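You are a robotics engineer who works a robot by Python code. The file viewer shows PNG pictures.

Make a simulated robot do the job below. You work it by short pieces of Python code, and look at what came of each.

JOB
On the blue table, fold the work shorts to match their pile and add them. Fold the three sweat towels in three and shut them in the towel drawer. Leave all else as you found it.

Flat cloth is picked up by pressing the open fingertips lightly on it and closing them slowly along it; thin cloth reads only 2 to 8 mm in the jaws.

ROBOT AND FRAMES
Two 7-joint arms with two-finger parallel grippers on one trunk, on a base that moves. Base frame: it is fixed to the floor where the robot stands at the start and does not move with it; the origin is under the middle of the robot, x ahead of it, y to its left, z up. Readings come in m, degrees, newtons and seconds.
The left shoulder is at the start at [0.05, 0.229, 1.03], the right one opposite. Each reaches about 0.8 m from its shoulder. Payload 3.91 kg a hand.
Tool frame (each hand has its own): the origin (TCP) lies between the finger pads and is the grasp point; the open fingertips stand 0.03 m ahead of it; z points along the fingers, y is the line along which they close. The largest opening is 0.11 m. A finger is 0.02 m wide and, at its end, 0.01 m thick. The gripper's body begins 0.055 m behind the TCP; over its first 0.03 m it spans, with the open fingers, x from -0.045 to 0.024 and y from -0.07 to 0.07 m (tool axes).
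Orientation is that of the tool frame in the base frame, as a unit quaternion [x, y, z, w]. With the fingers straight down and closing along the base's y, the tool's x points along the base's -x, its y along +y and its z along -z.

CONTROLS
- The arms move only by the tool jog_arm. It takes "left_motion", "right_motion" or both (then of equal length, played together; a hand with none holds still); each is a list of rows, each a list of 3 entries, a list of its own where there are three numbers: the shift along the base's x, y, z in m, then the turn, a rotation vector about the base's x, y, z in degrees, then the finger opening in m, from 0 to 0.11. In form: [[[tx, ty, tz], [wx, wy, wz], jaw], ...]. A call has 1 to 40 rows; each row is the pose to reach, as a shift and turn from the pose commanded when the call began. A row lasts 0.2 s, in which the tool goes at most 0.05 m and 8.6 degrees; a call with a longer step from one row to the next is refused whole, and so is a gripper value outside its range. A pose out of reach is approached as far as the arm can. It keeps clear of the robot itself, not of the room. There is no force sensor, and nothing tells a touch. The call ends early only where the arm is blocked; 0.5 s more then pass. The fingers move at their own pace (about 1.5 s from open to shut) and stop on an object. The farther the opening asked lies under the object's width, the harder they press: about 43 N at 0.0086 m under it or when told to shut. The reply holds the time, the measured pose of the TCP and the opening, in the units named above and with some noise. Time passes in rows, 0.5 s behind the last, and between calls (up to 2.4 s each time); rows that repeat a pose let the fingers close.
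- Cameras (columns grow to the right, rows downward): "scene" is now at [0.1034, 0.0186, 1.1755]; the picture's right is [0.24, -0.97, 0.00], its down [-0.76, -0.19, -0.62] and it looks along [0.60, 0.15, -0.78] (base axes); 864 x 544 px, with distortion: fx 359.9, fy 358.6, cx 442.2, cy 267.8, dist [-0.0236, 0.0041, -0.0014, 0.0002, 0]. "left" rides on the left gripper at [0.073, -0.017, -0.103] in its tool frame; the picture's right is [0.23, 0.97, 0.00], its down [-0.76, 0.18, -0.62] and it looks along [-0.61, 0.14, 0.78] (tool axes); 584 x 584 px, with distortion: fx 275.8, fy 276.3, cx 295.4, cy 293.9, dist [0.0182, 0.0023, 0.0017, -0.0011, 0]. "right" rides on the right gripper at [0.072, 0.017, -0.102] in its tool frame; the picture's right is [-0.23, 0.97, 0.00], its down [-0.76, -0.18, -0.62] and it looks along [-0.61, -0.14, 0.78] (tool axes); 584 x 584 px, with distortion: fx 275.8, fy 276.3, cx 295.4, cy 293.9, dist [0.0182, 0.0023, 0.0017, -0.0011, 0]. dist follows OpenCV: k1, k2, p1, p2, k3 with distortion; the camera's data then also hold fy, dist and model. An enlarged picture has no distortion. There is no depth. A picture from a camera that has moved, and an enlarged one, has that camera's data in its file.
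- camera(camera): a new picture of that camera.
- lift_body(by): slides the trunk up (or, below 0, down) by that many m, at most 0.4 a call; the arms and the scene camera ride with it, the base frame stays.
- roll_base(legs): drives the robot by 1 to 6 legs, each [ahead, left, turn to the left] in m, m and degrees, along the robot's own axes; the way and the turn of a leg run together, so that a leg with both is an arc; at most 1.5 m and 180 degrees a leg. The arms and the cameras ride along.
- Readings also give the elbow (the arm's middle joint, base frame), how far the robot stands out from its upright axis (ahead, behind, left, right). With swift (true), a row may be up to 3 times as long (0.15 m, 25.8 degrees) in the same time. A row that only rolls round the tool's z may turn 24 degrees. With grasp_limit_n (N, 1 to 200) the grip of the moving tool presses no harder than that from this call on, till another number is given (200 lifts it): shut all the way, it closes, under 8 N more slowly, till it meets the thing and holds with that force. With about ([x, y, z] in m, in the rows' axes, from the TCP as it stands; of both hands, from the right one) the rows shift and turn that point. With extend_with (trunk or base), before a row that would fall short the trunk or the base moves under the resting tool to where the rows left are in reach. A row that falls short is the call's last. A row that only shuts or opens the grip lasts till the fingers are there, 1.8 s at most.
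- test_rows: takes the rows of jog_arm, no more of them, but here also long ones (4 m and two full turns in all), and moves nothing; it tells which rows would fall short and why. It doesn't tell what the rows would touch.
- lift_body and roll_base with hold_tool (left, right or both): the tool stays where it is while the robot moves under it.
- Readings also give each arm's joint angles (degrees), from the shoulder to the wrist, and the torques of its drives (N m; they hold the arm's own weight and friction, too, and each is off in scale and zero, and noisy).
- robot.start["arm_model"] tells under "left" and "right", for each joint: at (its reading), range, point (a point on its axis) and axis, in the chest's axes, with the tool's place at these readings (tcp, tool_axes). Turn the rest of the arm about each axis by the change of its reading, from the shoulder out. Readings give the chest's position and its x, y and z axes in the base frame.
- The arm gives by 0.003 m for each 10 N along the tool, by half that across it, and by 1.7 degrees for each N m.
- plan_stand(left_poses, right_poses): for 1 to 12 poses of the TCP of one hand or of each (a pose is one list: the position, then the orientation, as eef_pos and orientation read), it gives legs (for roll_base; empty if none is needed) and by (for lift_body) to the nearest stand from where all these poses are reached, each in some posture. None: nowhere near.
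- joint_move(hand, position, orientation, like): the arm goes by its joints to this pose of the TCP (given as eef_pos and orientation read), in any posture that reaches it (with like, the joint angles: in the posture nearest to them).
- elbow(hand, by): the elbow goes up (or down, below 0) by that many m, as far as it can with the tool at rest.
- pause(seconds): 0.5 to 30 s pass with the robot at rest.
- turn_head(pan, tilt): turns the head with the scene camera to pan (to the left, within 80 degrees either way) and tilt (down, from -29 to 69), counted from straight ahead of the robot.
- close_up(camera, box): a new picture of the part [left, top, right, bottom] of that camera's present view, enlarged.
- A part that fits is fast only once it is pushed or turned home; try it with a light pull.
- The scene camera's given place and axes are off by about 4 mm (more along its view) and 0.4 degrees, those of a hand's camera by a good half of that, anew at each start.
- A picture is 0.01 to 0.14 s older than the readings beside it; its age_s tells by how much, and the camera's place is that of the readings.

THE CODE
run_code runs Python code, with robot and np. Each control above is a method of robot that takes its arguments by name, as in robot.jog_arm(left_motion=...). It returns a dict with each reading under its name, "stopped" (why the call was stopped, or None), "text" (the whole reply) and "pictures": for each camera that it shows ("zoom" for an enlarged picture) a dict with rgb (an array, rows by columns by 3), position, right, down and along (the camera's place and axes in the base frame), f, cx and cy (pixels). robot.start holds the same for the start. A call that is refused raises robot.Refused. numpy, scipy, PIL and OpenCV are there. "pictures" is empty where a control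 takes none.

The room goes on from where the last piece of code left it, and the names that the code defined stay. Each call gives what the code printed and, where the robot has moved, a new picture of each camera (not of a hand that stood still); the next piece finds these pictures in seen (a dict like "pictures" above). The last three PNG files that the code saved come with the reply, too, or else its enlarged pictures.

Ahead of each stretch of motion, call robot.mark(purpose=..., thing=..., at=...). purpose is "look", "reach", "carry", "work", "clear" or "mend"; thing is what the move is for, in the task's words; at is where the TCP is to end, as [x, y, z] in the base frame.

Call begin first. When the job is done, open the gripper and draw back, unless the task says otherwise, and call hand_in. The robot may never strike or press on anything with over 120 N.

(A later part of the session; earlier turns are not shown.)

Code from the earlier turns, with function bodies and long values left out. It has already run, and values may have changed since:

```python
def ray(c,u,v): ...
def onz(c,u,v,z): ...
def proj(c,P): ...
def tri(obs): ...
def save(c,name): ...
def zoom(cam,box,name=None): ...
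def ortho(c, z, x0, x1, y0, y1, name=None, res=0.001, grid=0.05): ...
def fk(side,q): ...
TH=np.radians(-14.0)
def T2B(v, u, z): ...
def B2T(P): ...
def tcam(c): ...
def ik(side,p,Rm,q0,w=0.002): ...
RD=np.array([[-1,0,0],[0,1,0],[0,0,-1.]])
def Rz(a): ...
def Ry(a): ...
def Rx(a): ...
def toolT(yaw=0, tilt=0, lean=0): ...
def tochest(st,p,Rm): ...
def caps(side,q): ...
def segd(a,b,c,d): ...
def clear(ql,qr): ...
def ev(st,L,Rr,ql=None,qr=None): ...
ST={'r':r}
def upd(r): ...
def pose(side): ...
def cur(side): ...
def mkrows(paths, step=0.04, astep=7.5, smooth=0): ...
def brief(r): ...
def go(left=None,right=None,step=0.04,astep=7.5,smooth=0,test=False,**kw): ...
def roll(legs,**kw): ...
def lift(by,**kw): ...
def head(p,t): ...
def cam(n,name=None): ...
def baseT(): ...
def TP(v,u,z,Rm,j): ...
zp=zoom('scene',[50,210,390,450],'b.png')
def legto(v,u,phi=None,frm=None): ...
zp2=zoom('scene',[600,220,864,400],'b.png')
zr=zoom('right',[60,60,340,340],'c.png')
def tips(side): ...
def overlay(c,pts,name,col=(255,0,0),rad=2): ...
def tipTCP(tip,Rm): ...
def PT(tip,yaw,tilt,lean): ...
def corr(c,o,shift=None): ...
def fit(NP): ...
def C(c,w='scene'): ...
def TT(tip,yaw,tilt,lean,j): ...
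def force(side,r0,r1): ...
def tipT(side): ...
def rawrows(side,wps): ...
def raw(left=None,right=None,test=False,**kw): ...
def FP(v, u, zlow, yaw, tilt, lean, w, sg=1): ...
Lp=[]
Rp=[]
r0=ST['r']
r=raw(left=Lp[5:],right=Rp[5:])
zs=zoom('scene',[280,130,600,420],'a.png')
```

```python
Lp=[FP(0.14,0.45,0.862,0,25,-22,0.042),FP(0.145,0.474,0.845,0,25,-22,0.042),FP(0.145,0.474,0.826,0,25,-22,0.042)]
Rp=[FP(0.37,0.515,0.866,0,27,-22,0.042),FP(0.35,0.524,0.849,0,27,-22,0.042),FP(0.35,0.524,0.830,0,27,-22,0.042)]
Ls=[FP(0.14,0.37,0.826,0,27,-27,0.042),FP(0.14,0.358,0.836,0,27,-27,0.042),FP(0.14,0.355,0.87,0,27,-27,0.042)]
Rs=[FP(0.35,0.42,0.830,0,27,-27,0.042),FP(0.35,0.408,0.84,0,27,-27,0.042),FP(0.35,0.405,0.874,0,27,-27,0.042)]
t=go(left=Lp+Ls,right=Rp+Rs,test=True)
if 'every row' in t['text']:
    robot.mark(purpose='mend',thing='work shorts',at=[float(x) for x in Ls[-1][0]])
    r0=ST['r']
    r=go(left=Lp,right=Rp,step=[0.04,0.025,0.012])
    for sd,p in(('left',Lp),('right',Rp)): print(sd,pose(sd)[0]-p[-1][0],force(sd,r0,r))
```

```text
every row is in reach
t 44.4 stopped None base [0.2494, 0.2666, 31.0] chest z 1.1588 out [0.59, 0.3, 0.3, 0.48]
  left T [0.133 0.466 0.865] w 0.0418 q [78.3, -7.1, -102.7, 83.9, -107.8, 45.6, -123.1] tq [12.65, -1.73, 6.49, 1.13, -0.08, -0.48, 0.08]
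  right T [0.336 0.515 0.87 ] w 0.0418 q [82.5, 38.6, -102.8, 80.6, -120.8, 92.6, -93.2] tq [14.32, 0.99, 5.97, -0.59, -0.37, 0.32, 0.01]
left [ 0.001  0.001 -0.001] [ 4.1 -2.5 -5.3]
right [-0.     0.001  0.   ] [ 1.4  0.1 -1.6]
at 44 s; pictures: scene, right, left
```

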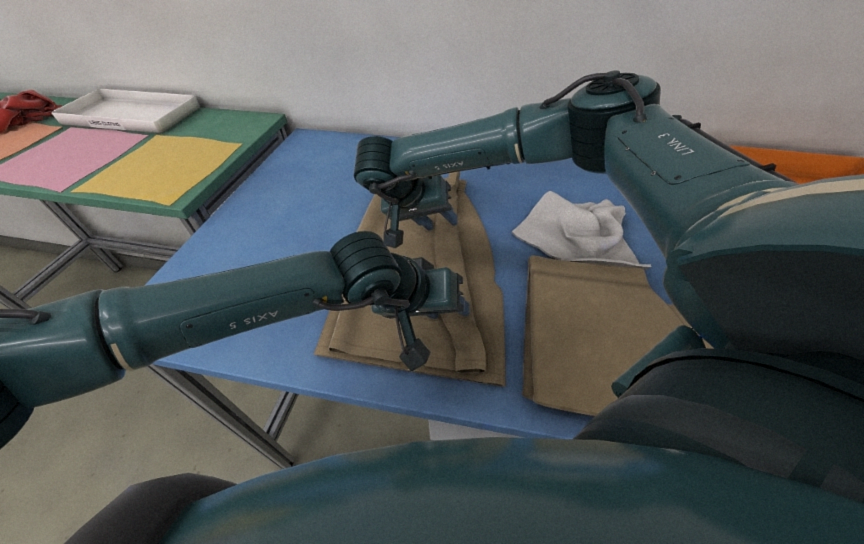

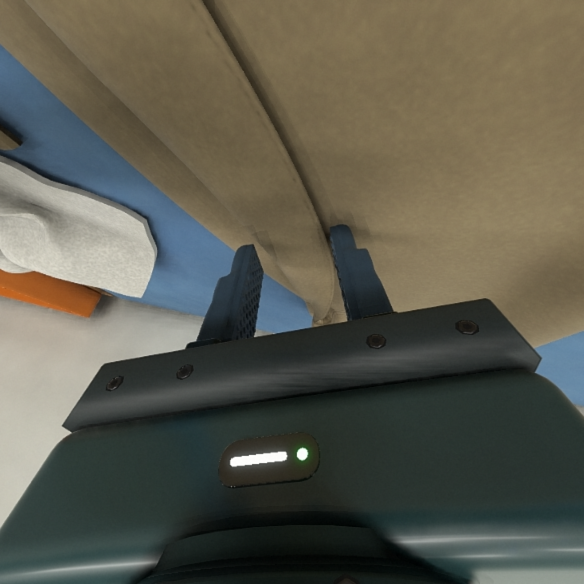

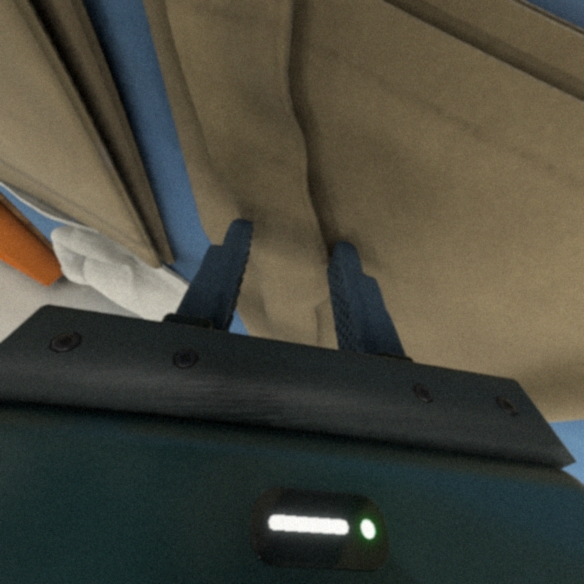

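```python
r=go(left=[FP(0.143,0.42,0.826,0,26,-25,0.042)],right=[FP(0.35,0.47,0.830,0,27,-25,0.042)],step=0.014)
zs=zoom('scene',[280,130,600,420],'a.png')
```

```text
t 45.7 stopped None base [0.2494, 0.2666, 31.0] chest z 1.1596 out [0.55, 0.3, 0.3, 0.51]
  left T [0.13  0.413 0.867] w 0.0418 q [75.4, -12.2, -102.2, 83.5, -113.5, 45.4, -115.8] tq [11.62, -1.64, 6.42, 1.63, -0.07, -0.58, 0.09]
  right T [0.336 0.463 0.871] w 0.0418 q [83.1, 46.5, -104.7, 89.1, -122.0, 94.2, -93.4] tq [13.36, 1.1, 5.7, -0.96, -0.3, 0.35, -0.07]
at 46 s; pictures: scene, right, left, a.png
```

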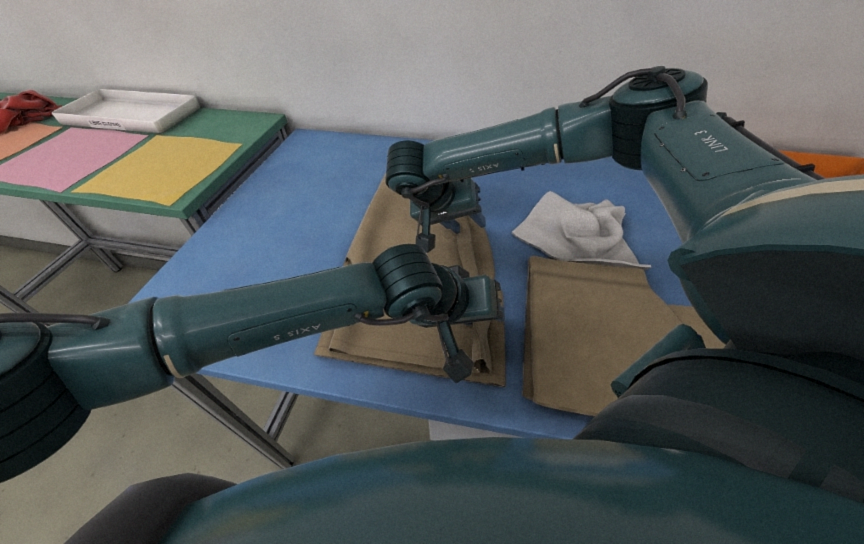

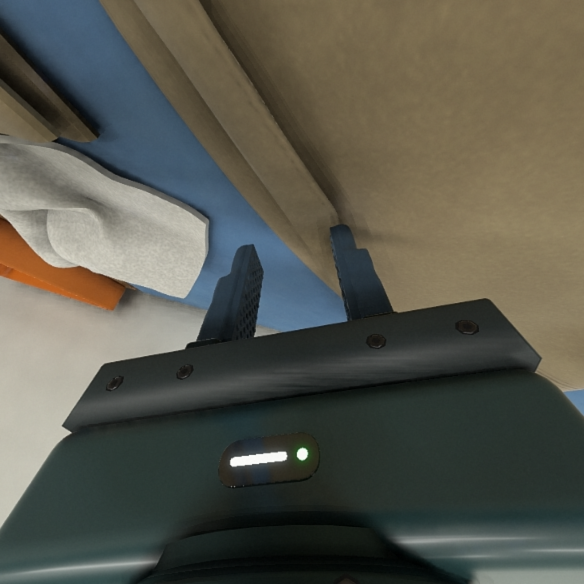

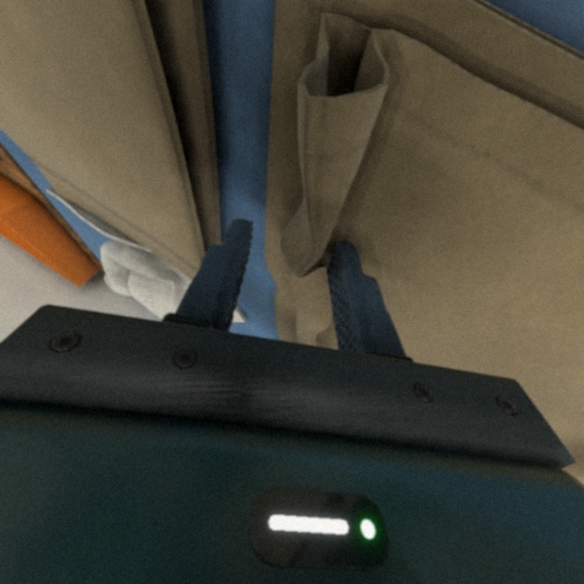

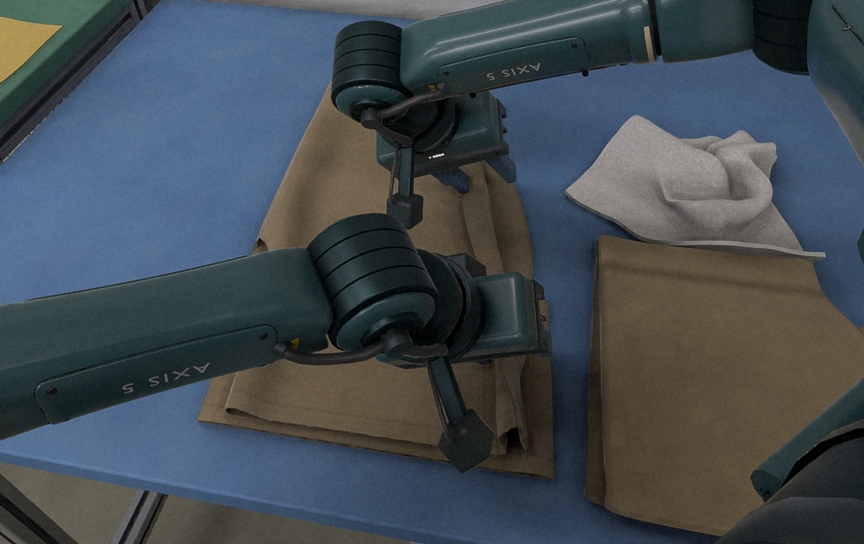

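```python
Ls=[FP(0.14,0.368,0.826,0,27,-28,0.042),FP(0.14,0.352,0.834,0,27,-28,0.042),FP(0.14,0.352,0.875,0,27,-28,0.042)]
Rs=[FP(0.35,0.415,0.830,0,27,-28,0.042),FP(0.35,0.398,0.838,0,27,-28,0.042),FP(0.35,0.398,0.879,0,27,-28,0.042)]
r=go(left=Ls,right=Rs,step=[0.014,0.014,0.025])
zs=zoom('scene',[280,130,600,420],'a.png')
```

```text
t 48.3 stopped None base [0.2494, 0.2666, 31.0] chest z 1.1596 out [0.5, 0.3, 0.3, 0.55]
  left T [0.126 0.347 0.916] w 0.0418 q [77.4, -19.6, -98.1, 84.5, -115.8, 49.4, -106.9] tq [9.6, -1.64, 6.62, 0.74, -0.11, -0.71, 0.02]
  right T [0.336 0.393 0.921] w 0.0418 q [88.7, 59.6, -104.7, 102.2, -122.4, 100.5, -97.0] tq [10.31, -0.26, 5.72, -0.85, -0.39, 0.39, -0.03]
at 48 s; pictures: scene, right, left, a.png
```

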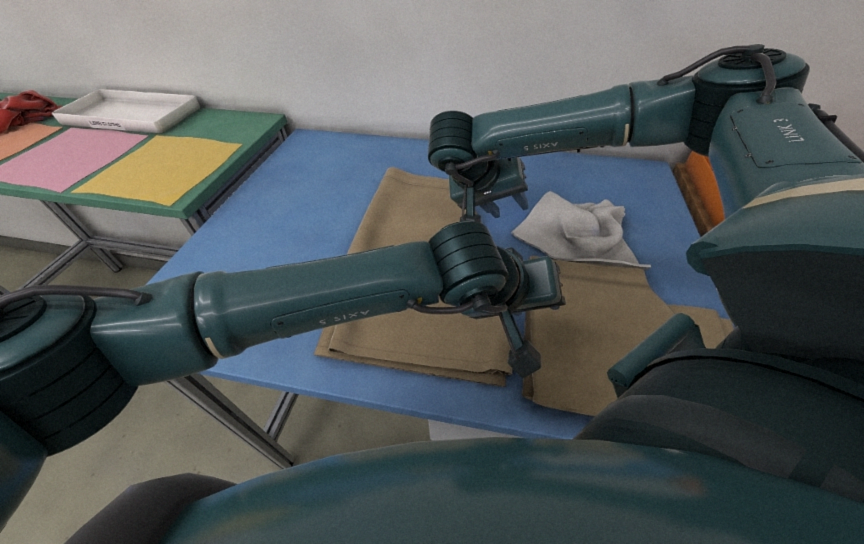

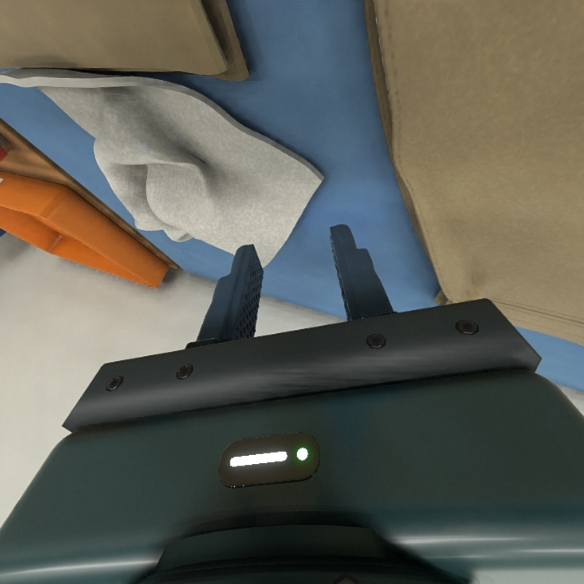

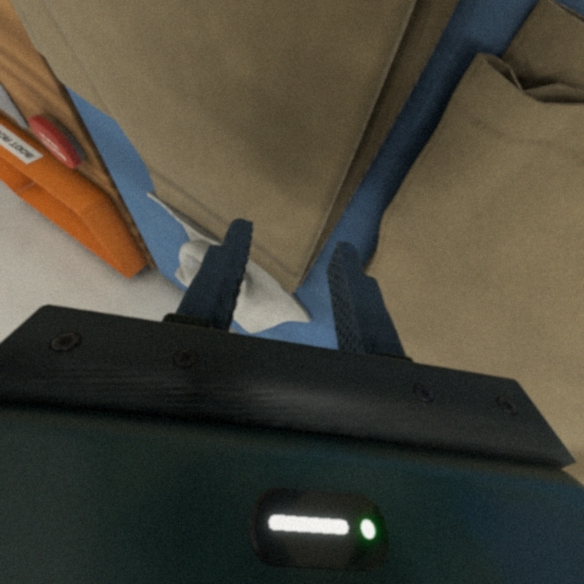

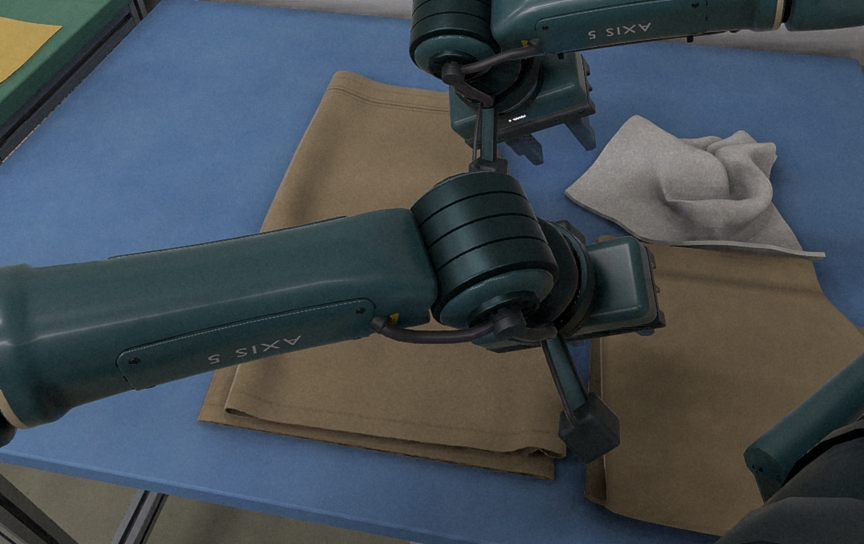

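```python
def toolX(yaw,lean,tilt): return Ry(-tilt)@Rx(lean)@Rz(yaw)@RD
def PX(tip,yaw,lean,tilt):
    Rm=toolX(yaw,lean,tilt);return (tipTCP(tip,Rm),Rm)
def TX(tip,yaw,lean,tilt,j):
    p,Rm=PX(tip,yaw,lean,tilt);return TP(*p,Rm,j)
qL0=[100,40,-100,100,-80,80,-20];qR0=[100,40,-100,100,-80,80,-20]
for d,u0,h in [(0.35,0.38,1.159),(0.35,0.42,1.159),(0.33,0.40,1.159)]:
    st=(-d,u0,0,h);ql,qr=qL0,qR0;print(st)
    for (v,du,z,t) in [(0.243,0,0.825,0),(0.25,0,1.12,15),(0.30,-0.33,1.12,30),(0.17,-0.33,0.99,40),(0.06,-0.33,0.865,55)]:
        o=ev(st,PX([v,0.635+du,z],90,-22,t),PX([v,0.425+du,z],-90,22,t),ql,qr);ql,qr=o[:2];print('  ',[float(x) for x in o[2:]],ql.round(0),qr.round(0))
ortho(tcam(C(zp)),0.841,-0.05,0.45,-0.05,0.45,'c.png',res=0.0007)
```

```text
(-0.35, 0.38, 0, 1.159)
   [0.0, 0.0, 0.118] [ 77.  36. -91.  51. -70.  72. -81.] [ 78.  -0. -94.  38. -76.  65. -57.]
   [0.0, 0.0, 0.118] [105.  44. -84.  66. -72.  86. -68.] [106.   8. -87.  57. -76.  77. -42.]
   [0.0, 0.0, 0.118] [105.   3. -89.  54. -87.  64. -43.] [102.  47. -83.  65. -77.  73. -77.]
   [0.0, 0.0, 0.118] [  90.   18.  -93.  105. -130.   64.   -1.] [ 89.  78. -91. 114. -95.  43. -60.]
   [0.0, 0.01, 0.128] [ 106.  -12. -140.  119. -163.   73.   68.] [ 110.   96. -146.  130. -163.   13.  -22.]
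(-0.35, 0.42, 0, 1.159)
   [0.0, 0.0, 0.118] [ 77.  33. -92.  54. -71.  70. -76.] [ 78.   7. -94.  45. -76.  65. -57.]
   [0.0, 0.0, 0.118] [105.  41. -85.  69. -72.  84. -63.] [106.  14. -87.  62. -76.  77. -43.]
   [0.0, 0.0, 0.118] [106.  -5. -90.  45. -86.  64. -44.] [102.  49. -83.  61. -75.  75. -83.]
   [0.0, 0.0, 0.118] [  92.   10.  -94.   99. -129.   63.    1.] [ 89.  81. -91. 110. -87.  43. -71.]
   [0.0, 0.0, 0.119] [  95.   -8. -129.  113. -163.   76.   51.] [  50.   95.  -92.  125.  -43.  -10. -141.]
(-0.33, 0.4, 0, 1.159)
   [0.0, 0.0, 0.118] [ 78.  39. -93.  61. -71.  69. -74.] [ 78.   8. -95.  52. -78.  63. -51.]
   [0.0, 0.0, 0.118] [105.  46. -85.  74. -72.  85. -62.] [107.  14. -87.  67. -77.  76. -38.]
   [0.0, 0.0, 0.118] [106.   3. -90.  58. -88.  64. -38.] [102.  52. -83.  70. -76.  73. -77.]
   [0.0, 0.0, 0.118] [  92.   14.  -94.  106. -131.   66.    4.] [ 90.  83. -92. 116. -92.  43. -65.]
   [0.0, 0.004, 0.122] [  98.   -9. -133.  119. -163.   79.   58.] [ 108.  103. -146.  130. -163.   11.  -28.]
at 48 s; pictures: c.png
```

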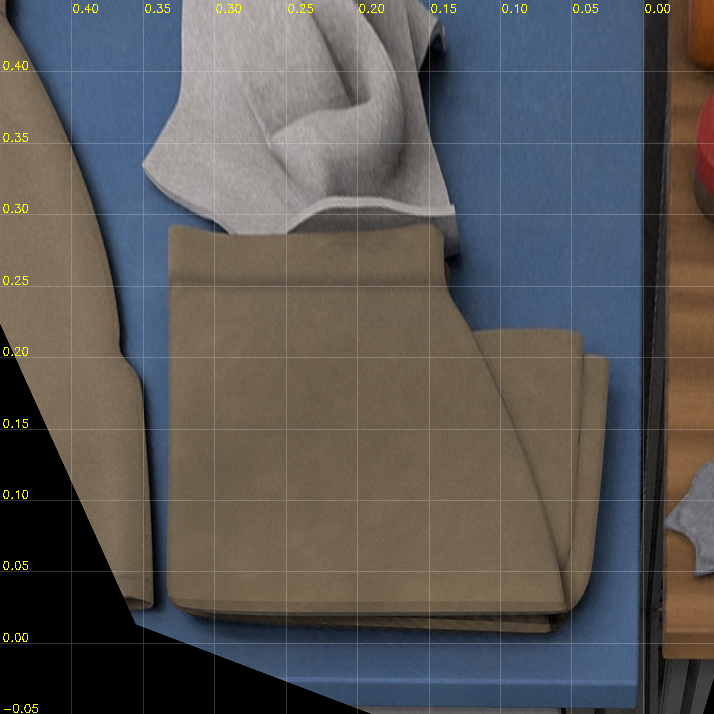

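```python
def rel(wp,st_to):
    # the pose wp is meant for the stand st_to (v,u,phi): give the same body pose for the present stand
    p,Rm,j=wp;x,y,h=ST['r']['robot x, y, heading']
    o=T2B(st_to[0],st_to[1],0);a=h-(st_to[2]+np.degrees(TH))
    return (np.array([x,y,0])+Rz(a)@(p-o),Rz(a)@Rm,j)
st=(-0.33,0.51,0)
Lq=[rel(TX([0.17,0.76,0.93],90,-22,0,0.1),st)];Rq=[rel(TX([0.17,0.28,0.93],-90,22,0,0.1),st)]
t=go(left=Lq,right=Rq,test=True)
print(B2T(Lq[0][0]),B2T(Rq[0][0]))
```

```text
every row is in reach
[-0.113  0.908  0.958] [0.242 0.552 0.958]
at 48 s; pictures: scene
```

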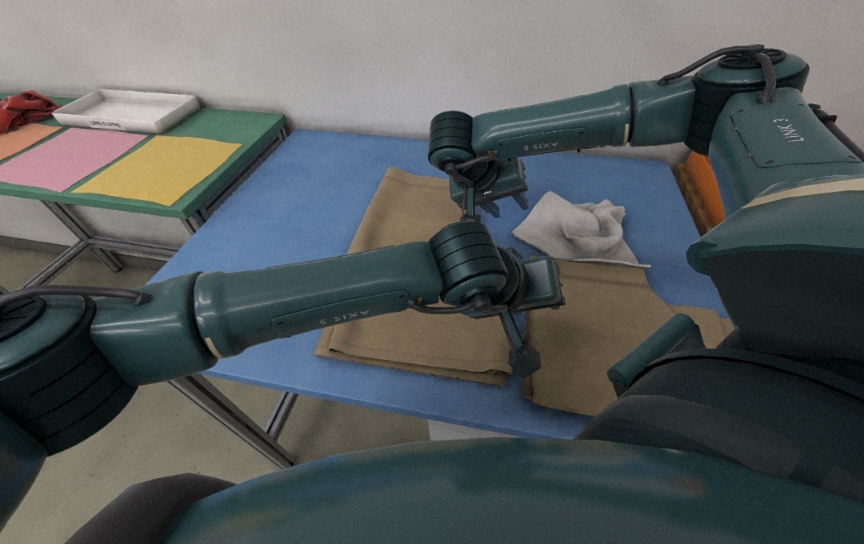

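```python
robot.mark(purpose='reach',thing='work shorts',at=[float(x) for x in T2B(0.245,0.64,0.85)])
r=go(left=Lq,right=Rq,step=0.045,astep=8.3)
head(0,50)
r=roll([legto(*st)])
print(baseT())
A=cam('scene')
zs=zoom('scene',[270,130,600,400],'a.png')
im=ortho(tcam(C(zs)),0.826,0.0,0.6,0.25,0.8,'c.png',res=0.0007)
```

```text
t 52.0 stopped None base [0.2494, 0.2666, 31.0] chest z 1.1592 out [0.57, 0.3, 0.54, 0.54]
  left T [-0.114  0.908  0.958] w 0.1 q [78.0, 56.5, -77.7, 89.3, -77.7, 80.4, -59.1] tq [12.45, 2.0, 6.2, 0.8, 0.29, -0.28, 0.08]
  right T [0.241 0.553 0.958] w 0.0995 q [80.7, 54.3, -81.5, 90.5, -77.2, 78.6, -55.8] tq [11.83, 0.84, 6.68, -0.41, 0.35, -0.25, -0.1]
t 55.9 stopped None base [0.2384, 0.415, -13.9] chest z 1.1591 out [0.57, 0.3, 0.54, 0.54]
  left T [0.171 0.773 0.958] w 0.1 q [78.1, 56.6, -77.7, 89.6, -77.8, 80.4, -59.1] tq [11.97, 2.58, 6.43, 0.82, 0.35, -0.35, 0.0]
  right T [0.17  0.271 0.957] w 0.0995 q [80.7, 54.4, -81.5, 90.5, -77.2, 78.7, -56.0] tq [12.77, 0.58, 6.41, -0.57, 0.27, -0.19, -0.04]
[-0.329  0.511  0.1  ]
at 56 s; pictures: scene, right, left, a.png, c.png
```

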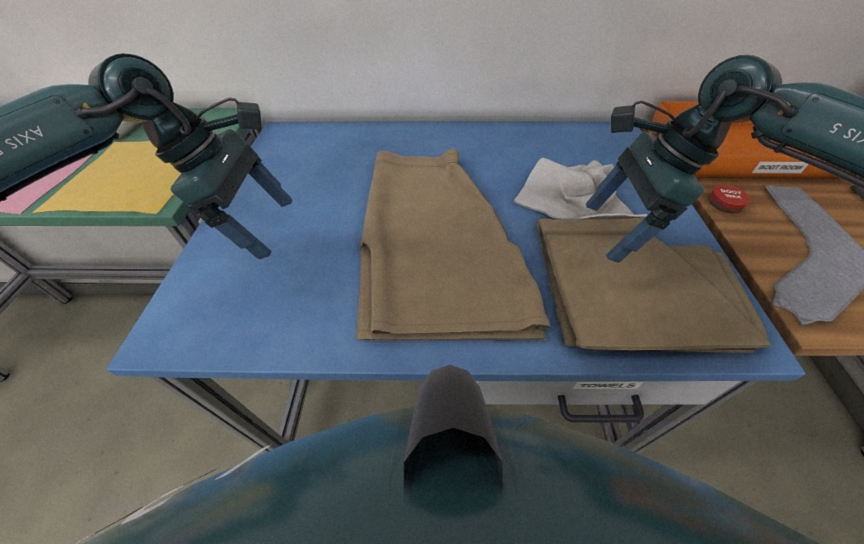

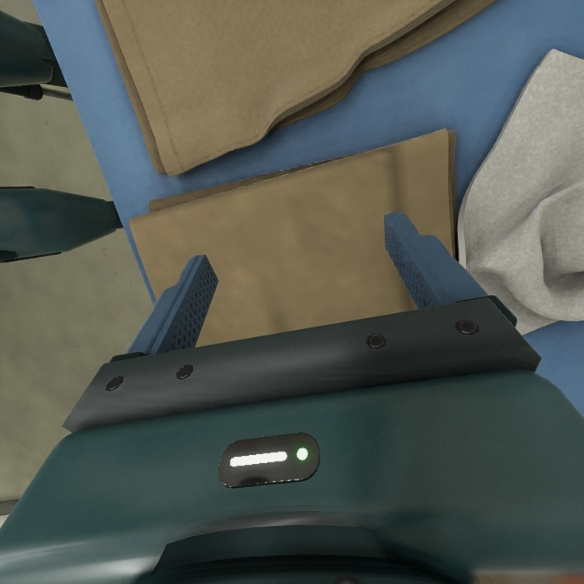

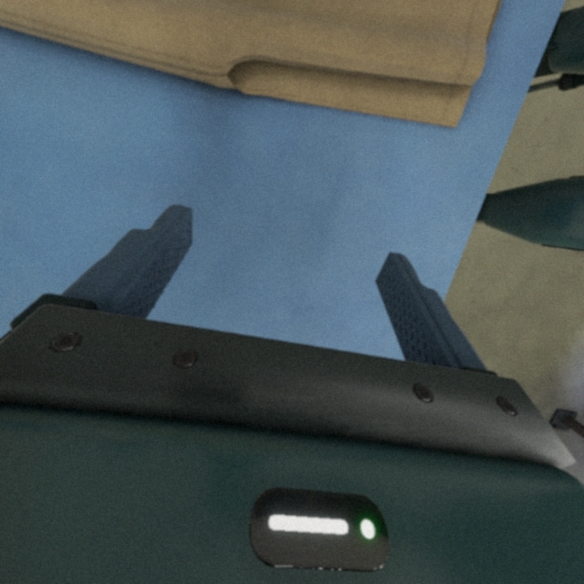

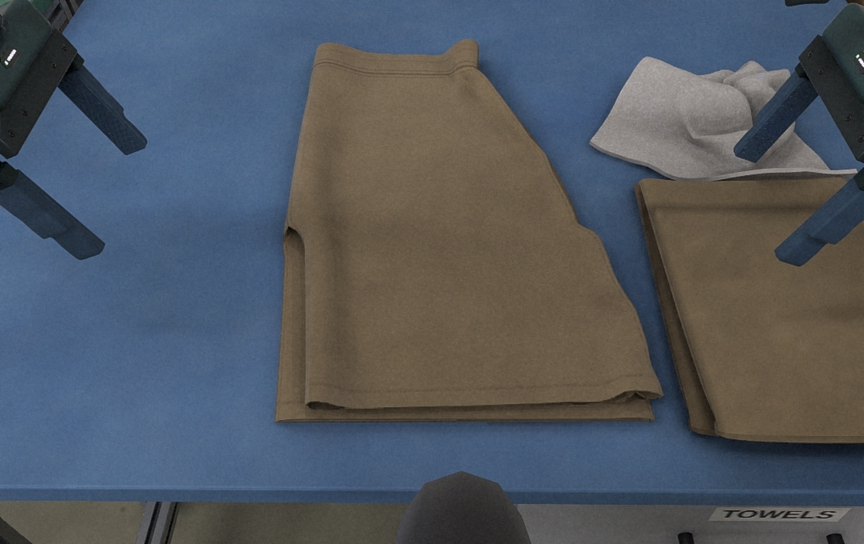

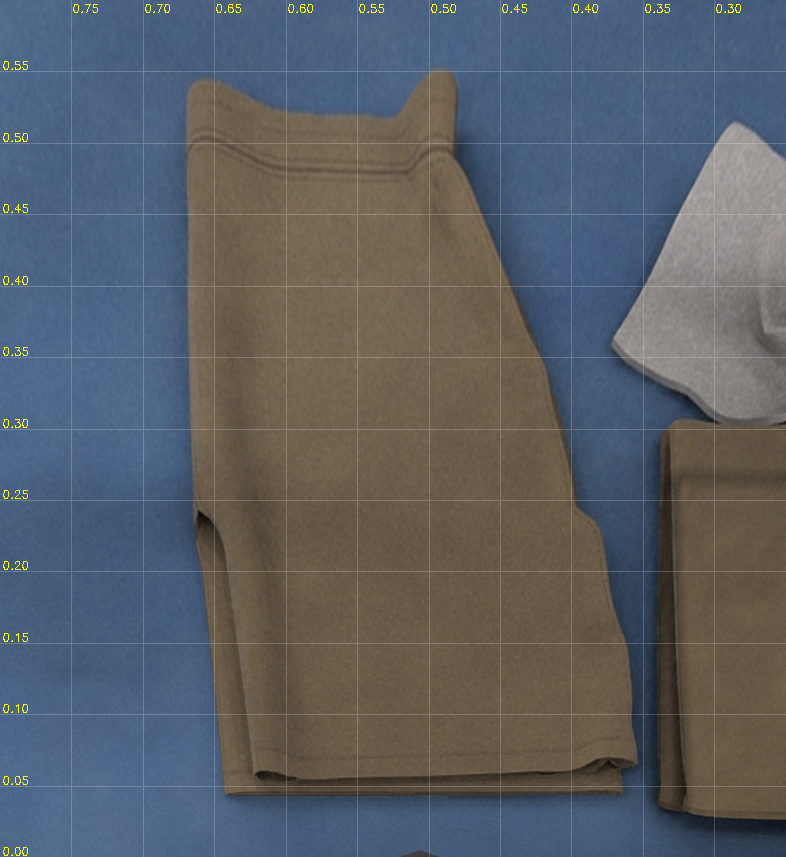

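```python
robot.mark(purpose='reach',thing='work shorts',at=[float(x) for x in T2B(0.25,0.63,0.85)])
r0=ST['r']
Lp=[TX([0.24,0.635,0.875],90,-22,0,0.1),TX([0.25,0.618,0.842],90,-22,0,0.1),TX([0.25,0.618,0.821],90,-22,0,0.1)]
Rp=[TX([0.24,0.415,0.885],-90,22,0,0.1),TX([0.25,0.437,0.846],-90,22,0,0.1),TX([0.25,0.437,0.824],-90,22,0,0.1)]
r=go(left=Lp,right=Rp,step=[0.04,0.025,0.009])
for sd,p in(('left',Lp),('right',Rp)): print(sd,tipT(sd),pose(sd)[0]-p[-1][0],force(sd,r0,r))
```

```text
t 57.9 stopped None base [0.2384, 0.4151, -13.9] chest z 1.1596 out [0.64, 0.3, 0.41, 0.39]
  left T [0.25  0.629 0.853] w 0.1 q [71.8, 25.5, -81.6, 60.8, -85.4, 70.2, -59.7] tq [12.98, 0.96, 3.9, 0.46, 0.04, 0.09, -0.1]
  right T [0.25  0.425 0.857] w 0.0995 q [73.8, 21.5, -84.6, 59.5, -84.3, 68.8, -56.6] tq [11.06, 0.39, 3.33, 0.39, -0.12, -0.02, 0.01]
left [0.25  0.618 0.825] [-0.001 -0.     0.004] [ 1.  -0.8  2.3]
right [0.25  0.437 0.829] [-0.    -0.     0.005] [ 0.1 -0.7  6.1]
at 58 s; pictures: scene, right, left
```

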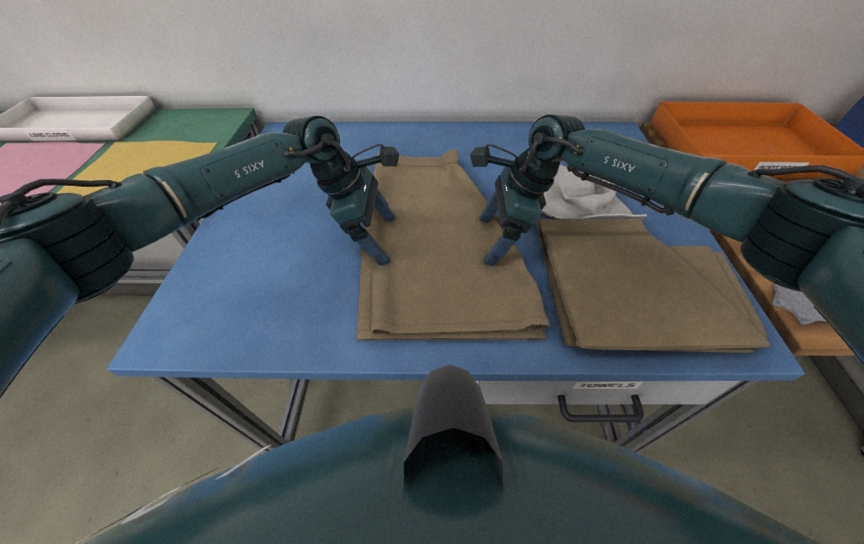

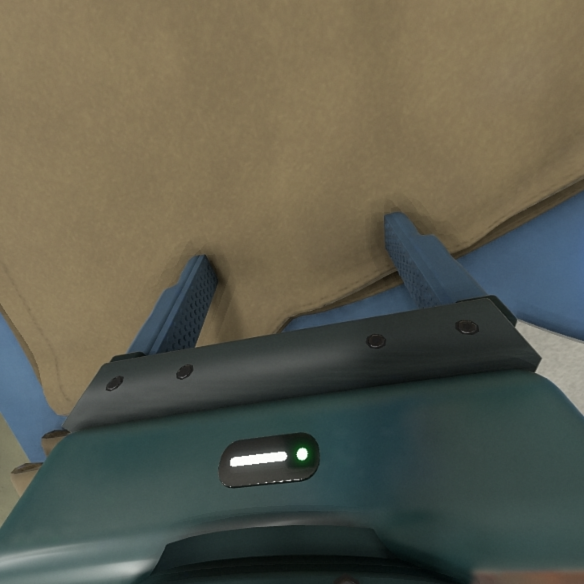

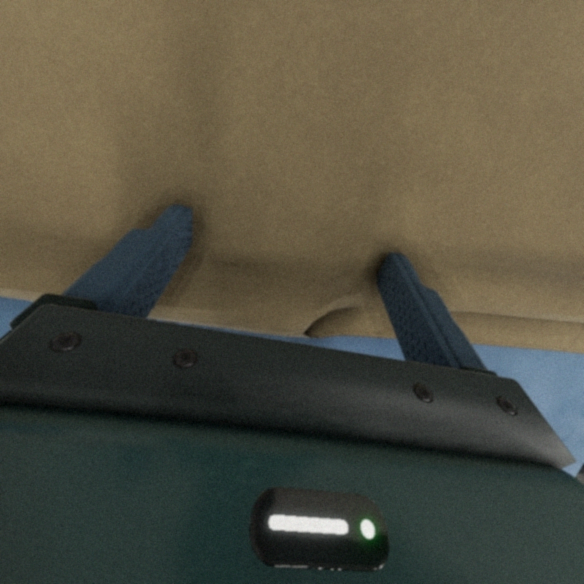

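```python
robot.mark(purpose='work',thing='work shorts',at=[float(x) for x in T2B(0.25,0.63,0.85)])
n=12
Lp=[TX([0.25,0.618,0.8195],90,-22,0,0.1*(1-k/n)) for k in range(1,n+1)]
Rp=[TX([0.25,0.437,0.8235],-90,22,0,0.1*(1-k/n)) for k in range(1,n+1)]
r=raw(left=Lp+Lp[-1:],right=Rp+Rp[-1:])
for sd,p in(('left',Lp),('right',Rp)): print(sd,tipT(sd),pose(sd)[0]-p[-1][0],force(sd,r0,r))
zs=zoom('scene',[300,130,600,370],'a.png')
```

```text
t 63.0 stopped None base [0.2385, 0.4152, -13.9] chest z 1.1593 out [0.64, 0.3, 0.41, 0.39]
  left T [0.249 0.629 0.853] w 0.0073 q [71.8, 25.7, -81.5, 61.3, -85.6, 69.9, -59.1] tq [11.12, 2.09, 2.01, 0.65, -0.44, 0.03, 0.06]
  right T [0.25  0.427 0.858] w 0.0076 q [73.9, 21.4, -84.6, 59.4, -84.3, 68.9, -56.6] tq [11.31, 1.19, 2.49, -1.06, -0.56, -0.04, -0.02]
left [0.25  0.617 0.825] [-0.001 -0.     0.006] [-0.2 -0.8  7.2]
right [0.25  0.438 0.83 ] [0.    0.001 0.006] [-1.4  0.8  7.4]
at 63 s; pictures: scene, right, left, a.png
```

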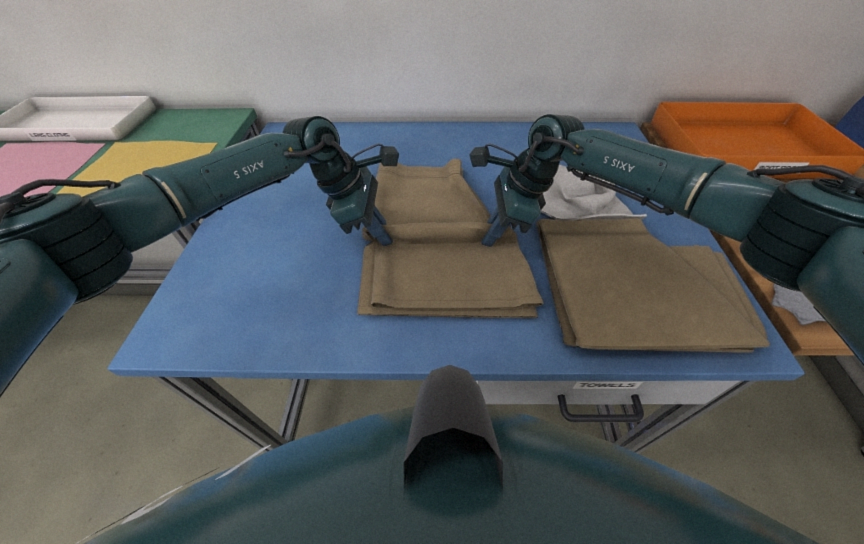

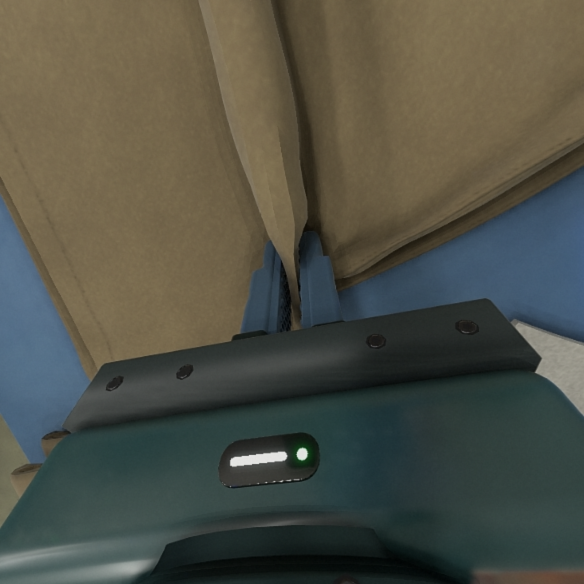

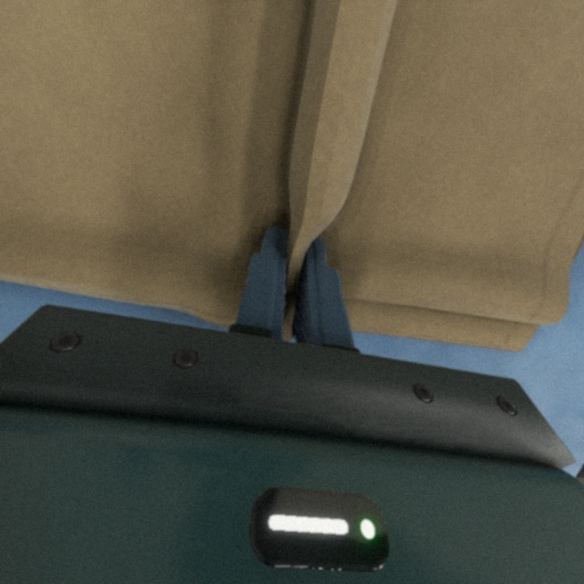

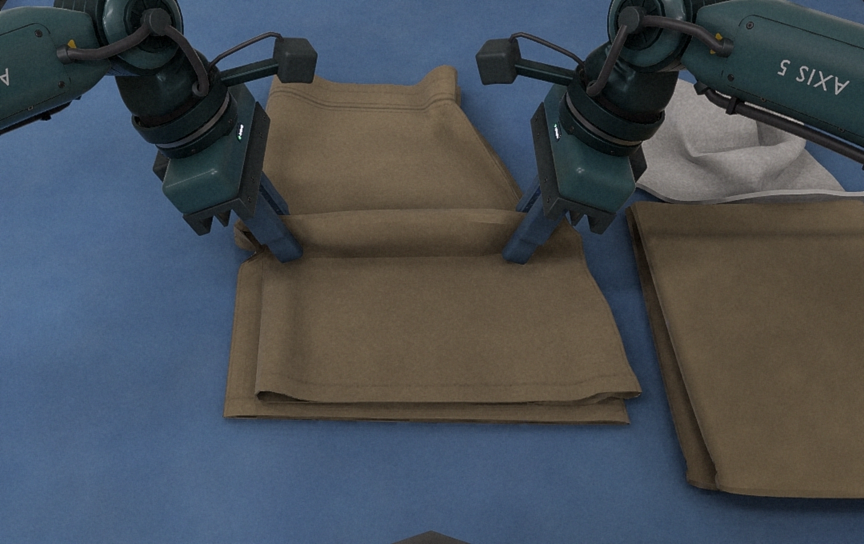

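```python
robot.mark(purpose='carry',thing='work shorts',at=[float(x) for x in T2B(0.06,0.29,0.88)])
r=go(left=[TX([0.25,0.618,0.93],90,-22,0,0)],right=[TX([0.25,0.436,0.934],-90,22,0,0)],step=0.022)
zs=zoom('scene',[300,110,600,350],'a.png')
```

```text
t 64.7 stopped None base [0.2385, 0.4152, -13.9] chest z 1.1591 out [0.64, 0.3, 0.43, 0.41]
  left T [0.25  0.629 0.958] w 0.0071 q [81.1, 28.4, -78.6, 67.4, -82.6, 79.8, -53.1] tq [16.73, 3.07, 5.91, 0.42, -0.01, 0.14, 0.1]
  right T [0.249 0.425 0.962] w 0.0076 q [83.2, 24.1, -81.6, 65.9, -81.3, 78.4, -50.4] tq [16.48, 1.65, 6.23, -1.14, -0.06, 0.08, 0.0]
at 65 s; pictures: scene, right, left, a.png
```

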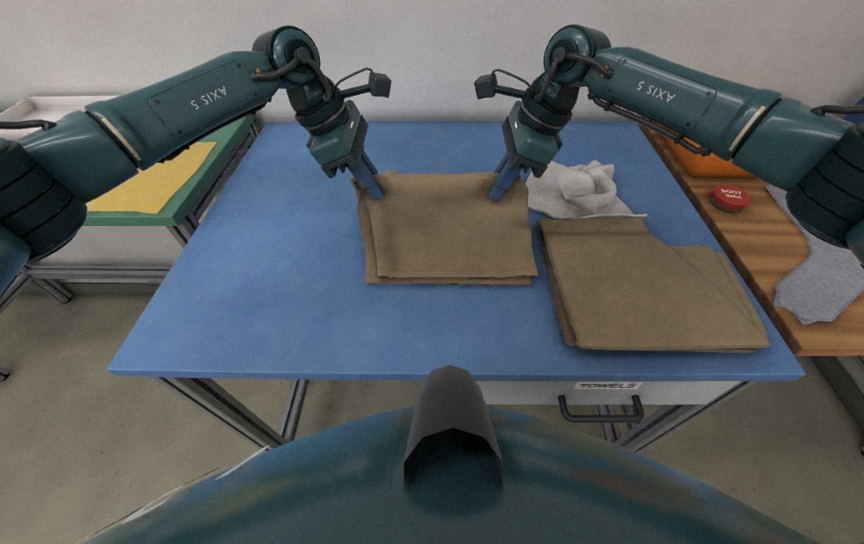

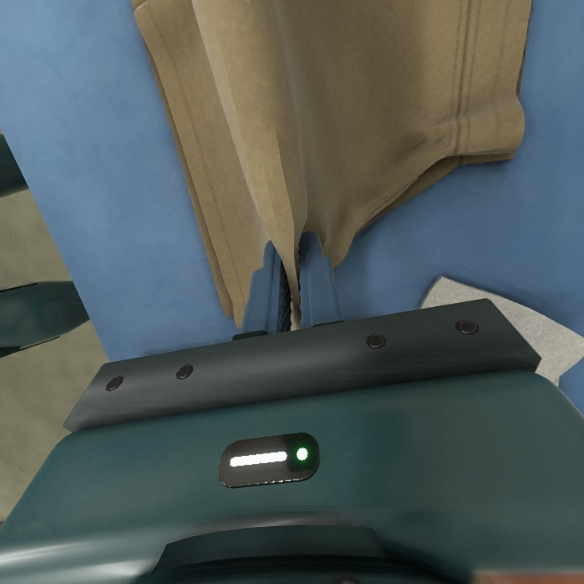

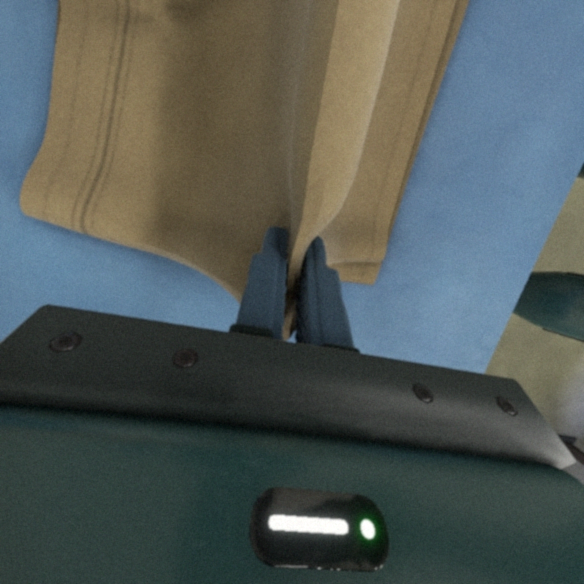

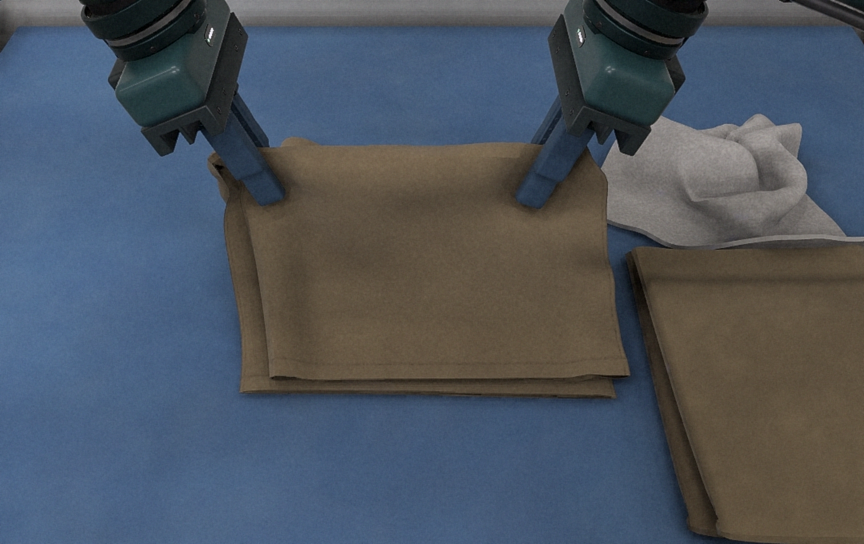

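```python
r=go(left=[TX([0.255,0.618,1.03],90,-22,5,0),TX([0.275,0.618,1.095],90,-22,20,0)],right=[TX([0.255,0.436,1.034],-90,22,5,0),TX([0.275,0.436,1.099],-90,22,20,0)],step=0.03,smooth=1)
if not r['stopped'] and min(r['left_grip_width'],r['right_grip_width'])>0.004:
    r=roll([legto(-0.39,0.20,0)])
    print(baseT(),tipT('left'),tipT('right'))
```

```text
t 66.6 stopped None base [0.2384, 0.4152, -13.9] chest z 1.1618 out [0.63, 0.3, 0.45, 0.43]
  left T [0.265 0.628 1.121] w 0.0071 q [94.5, 32.3, -73.7, 77.6, -88.3, 79.7, -48.1] tq [15.89, 2.35, 6.38, -0.46, -0.39, -0.46, 0.02]
  right T [0.265 0.425 1.126] w 0.0073 q [97.5, 28.1, -77.6, 75.6, -86.7, 77.8, -45.8] tq [16.23, 1.75, 7.03, -1.43, -0.35, -0.29, 0.02]
t 70.1 stopped None base [0.1024, 0.1234, -14.4] chest z 1.1618 out [0.63, 0.3, 0.45, 0.43]
  left T [0.203 0.313 1.121] w 0.0071 q [94.5, 32.4, -73.7, 77.6, -88.3, 79.7, -48.2] tq [15.78, 2.23, 6.35, -0.61, -0.37, -0.33, -0.02]
  right T [0.202 0.11  1.126] w 0.0073 q [97.5, 28.2, -77.6, 75.6, -86.7, 77.7, -45.7] tq [15.96, 1.18, 6.49, -1.59, -0.48, -0.3, -0.04]
[-0.39   0.195 -0.4  ] [0.213 0.302 1.095] [0.212 0.121 1.1  ]
at 70 s; pictures: scene, right, left
```

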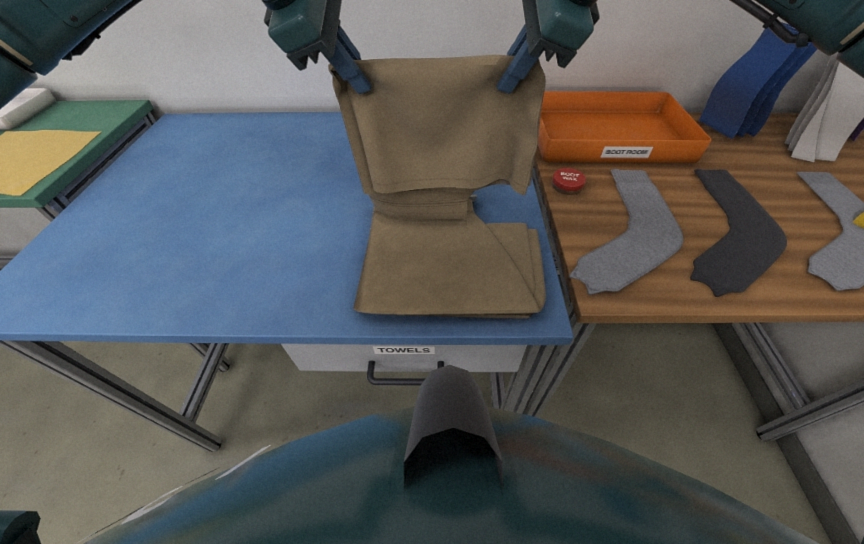

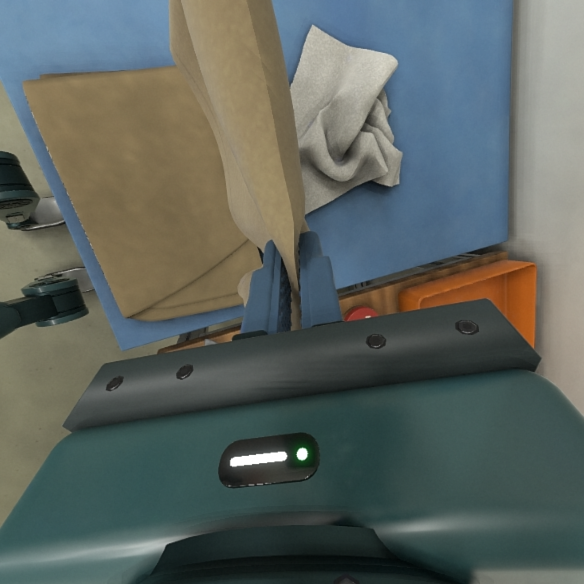

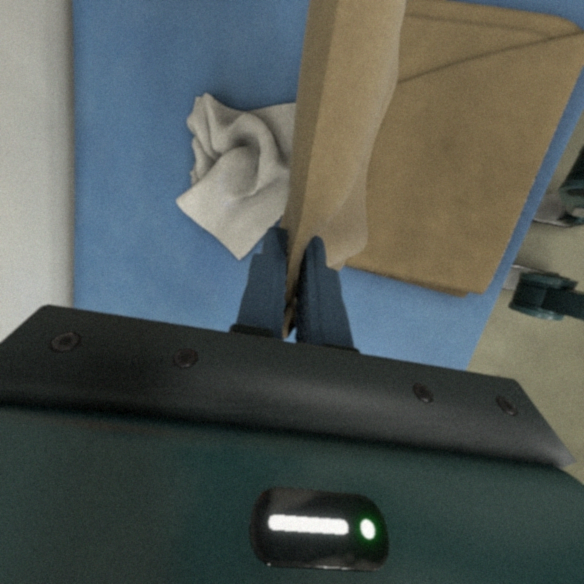

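```python
Sc=seen['scene'];zs=zoom('scene',[290,40,590,340],'a.png')
def onv(c,u,v,vv):
    o,d=ray(tcam(c),u,v);return o+d*(vv-o[0])/d[0]
for nm,p in dict(waistL=(377,217),waistR=(466,219),hemL=(372,194),hemR=(524,193),foldL=(331,62),foldR=(543,58)).items():
    print(nm,[onv(C(Sc),*p,vv).round(3) for vv in(0.20,0.225,0.25)])
ortho(tcam(C(zs)),0.842,-0.05,0.45,-0.05,0.45,'b.png',res=0.0007)
ortho(tcam(C(seen['right'],'right')),0.842,-0.05,0.55,-0.05,0.45,'c.png',res=0.0008)
```

```text
waistL [array([0.2  , 0.315, 0.872]), array([0.225, 0.321, 0.85 ]), array([0.25 , 0.327, 0.827])]
waistR [array([0.2  , 0.159, 0.867]), array([0.225, 0.156, 0.844]), array([0.25 , 0.154, 0.821])]
hemL [array([0.2  , 0.317, 0.923]), array([0.225, 0.323, 0.903]), array([0.25 , 0.329, 0.884])]
hemR [array([0.2  , 0.066, 0.924]), array([0.225, 0.059, 0.904]), array([0.25 , 0.052, 0.885])]
foldL [array([0.2  , 0.337, 1.127]), array([0.225, 0.344, 1.117]), array([0.25 , 0.351, 1.108])]
foldR [array([0.2  , 0.078, 1.13 ]), array([0.225, 0.071, 1.121]), array([0.25 , 0.065, 1.112])]
at 72 s; pictures: a.png, b.png, c.png
```

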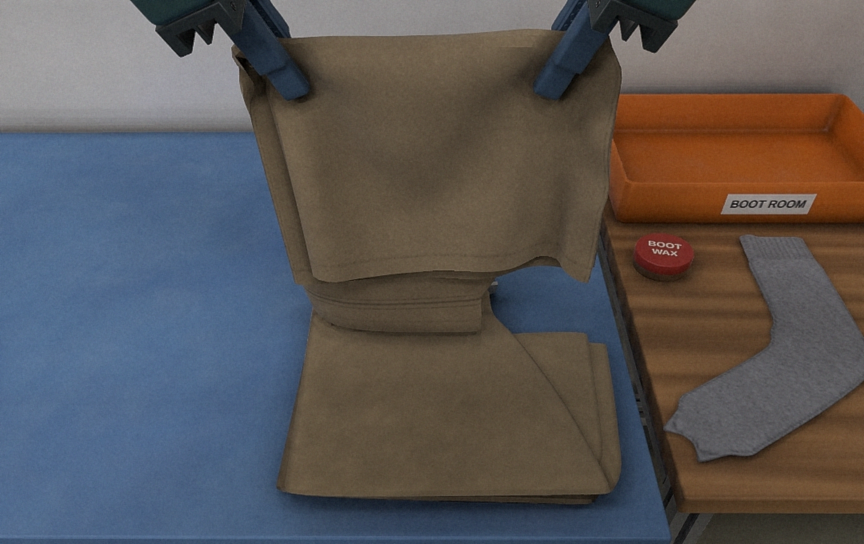

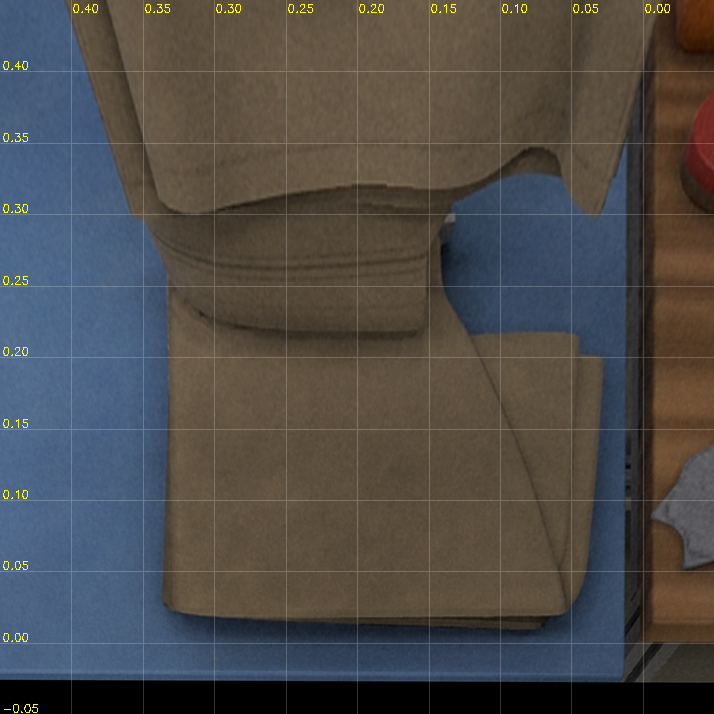

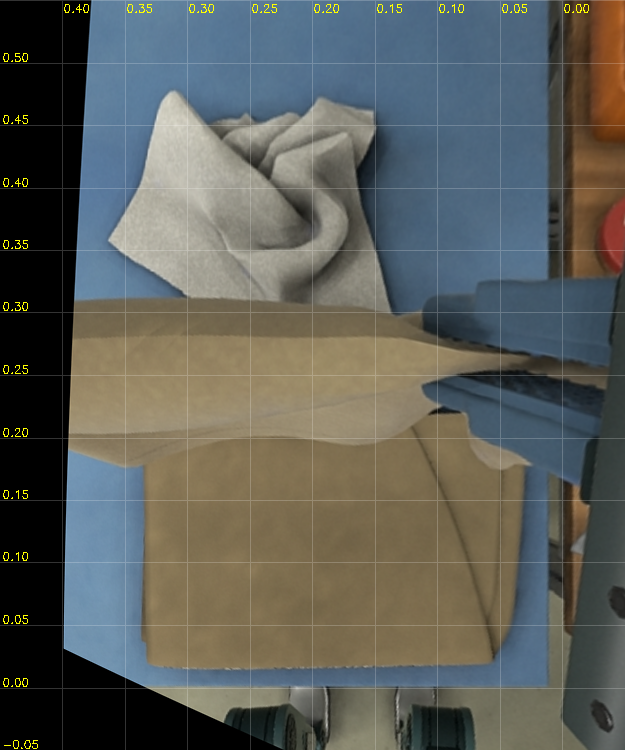

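```python
uL,uR=0.295,0.114
path=[(0.25,1.112,24),(0.300,1.108,30),(0.302,1.092,30),(0.272,1.076,30),(0.238,1.046,32),(0.205,1.022,35),(0.175,0.998,38),(0.135,0.955,43),(0.10,0.915,48),(0.075,0.888,52)]
Lp=[TX([v,uL,z],90,-22,t,0) for v,z,t in path];Rp=[TX([v,uR,z+0.003],-90,22,t,0) for v,z,t in path]
t=go(left=Lp+[TX([0.047,uL,0.862],90,-22,55,0),TX([0.0,uL,0.872],90,-22,55,0)],right=Rp+[TX([0.047,uR,0.865],-90,22,55,0),TX([0.0,uR,0.875],-90,22,55,0)],test=True,step=0.03)
```

```text
left hand would fall short: row 14, 15, 16, 17 (row 14: joint 5 at its end (1 is at the shoulder); short by 0.005 m and 1.0 degrees; another posture of the arm reaches the last pose; with extend_with the robot looks for a place from which the rows are in reach)
right hand would fall short: row 14, 15, 16, 17 (row 14: joint 5 at its end (1 is at the shoulder); short by 0.008 m and 1.0 degrees; another posture of the arm reaches the last pose; with extend_with the robot looks for a place from which the rows are in reach)
at 72 s; pictures: scene
```

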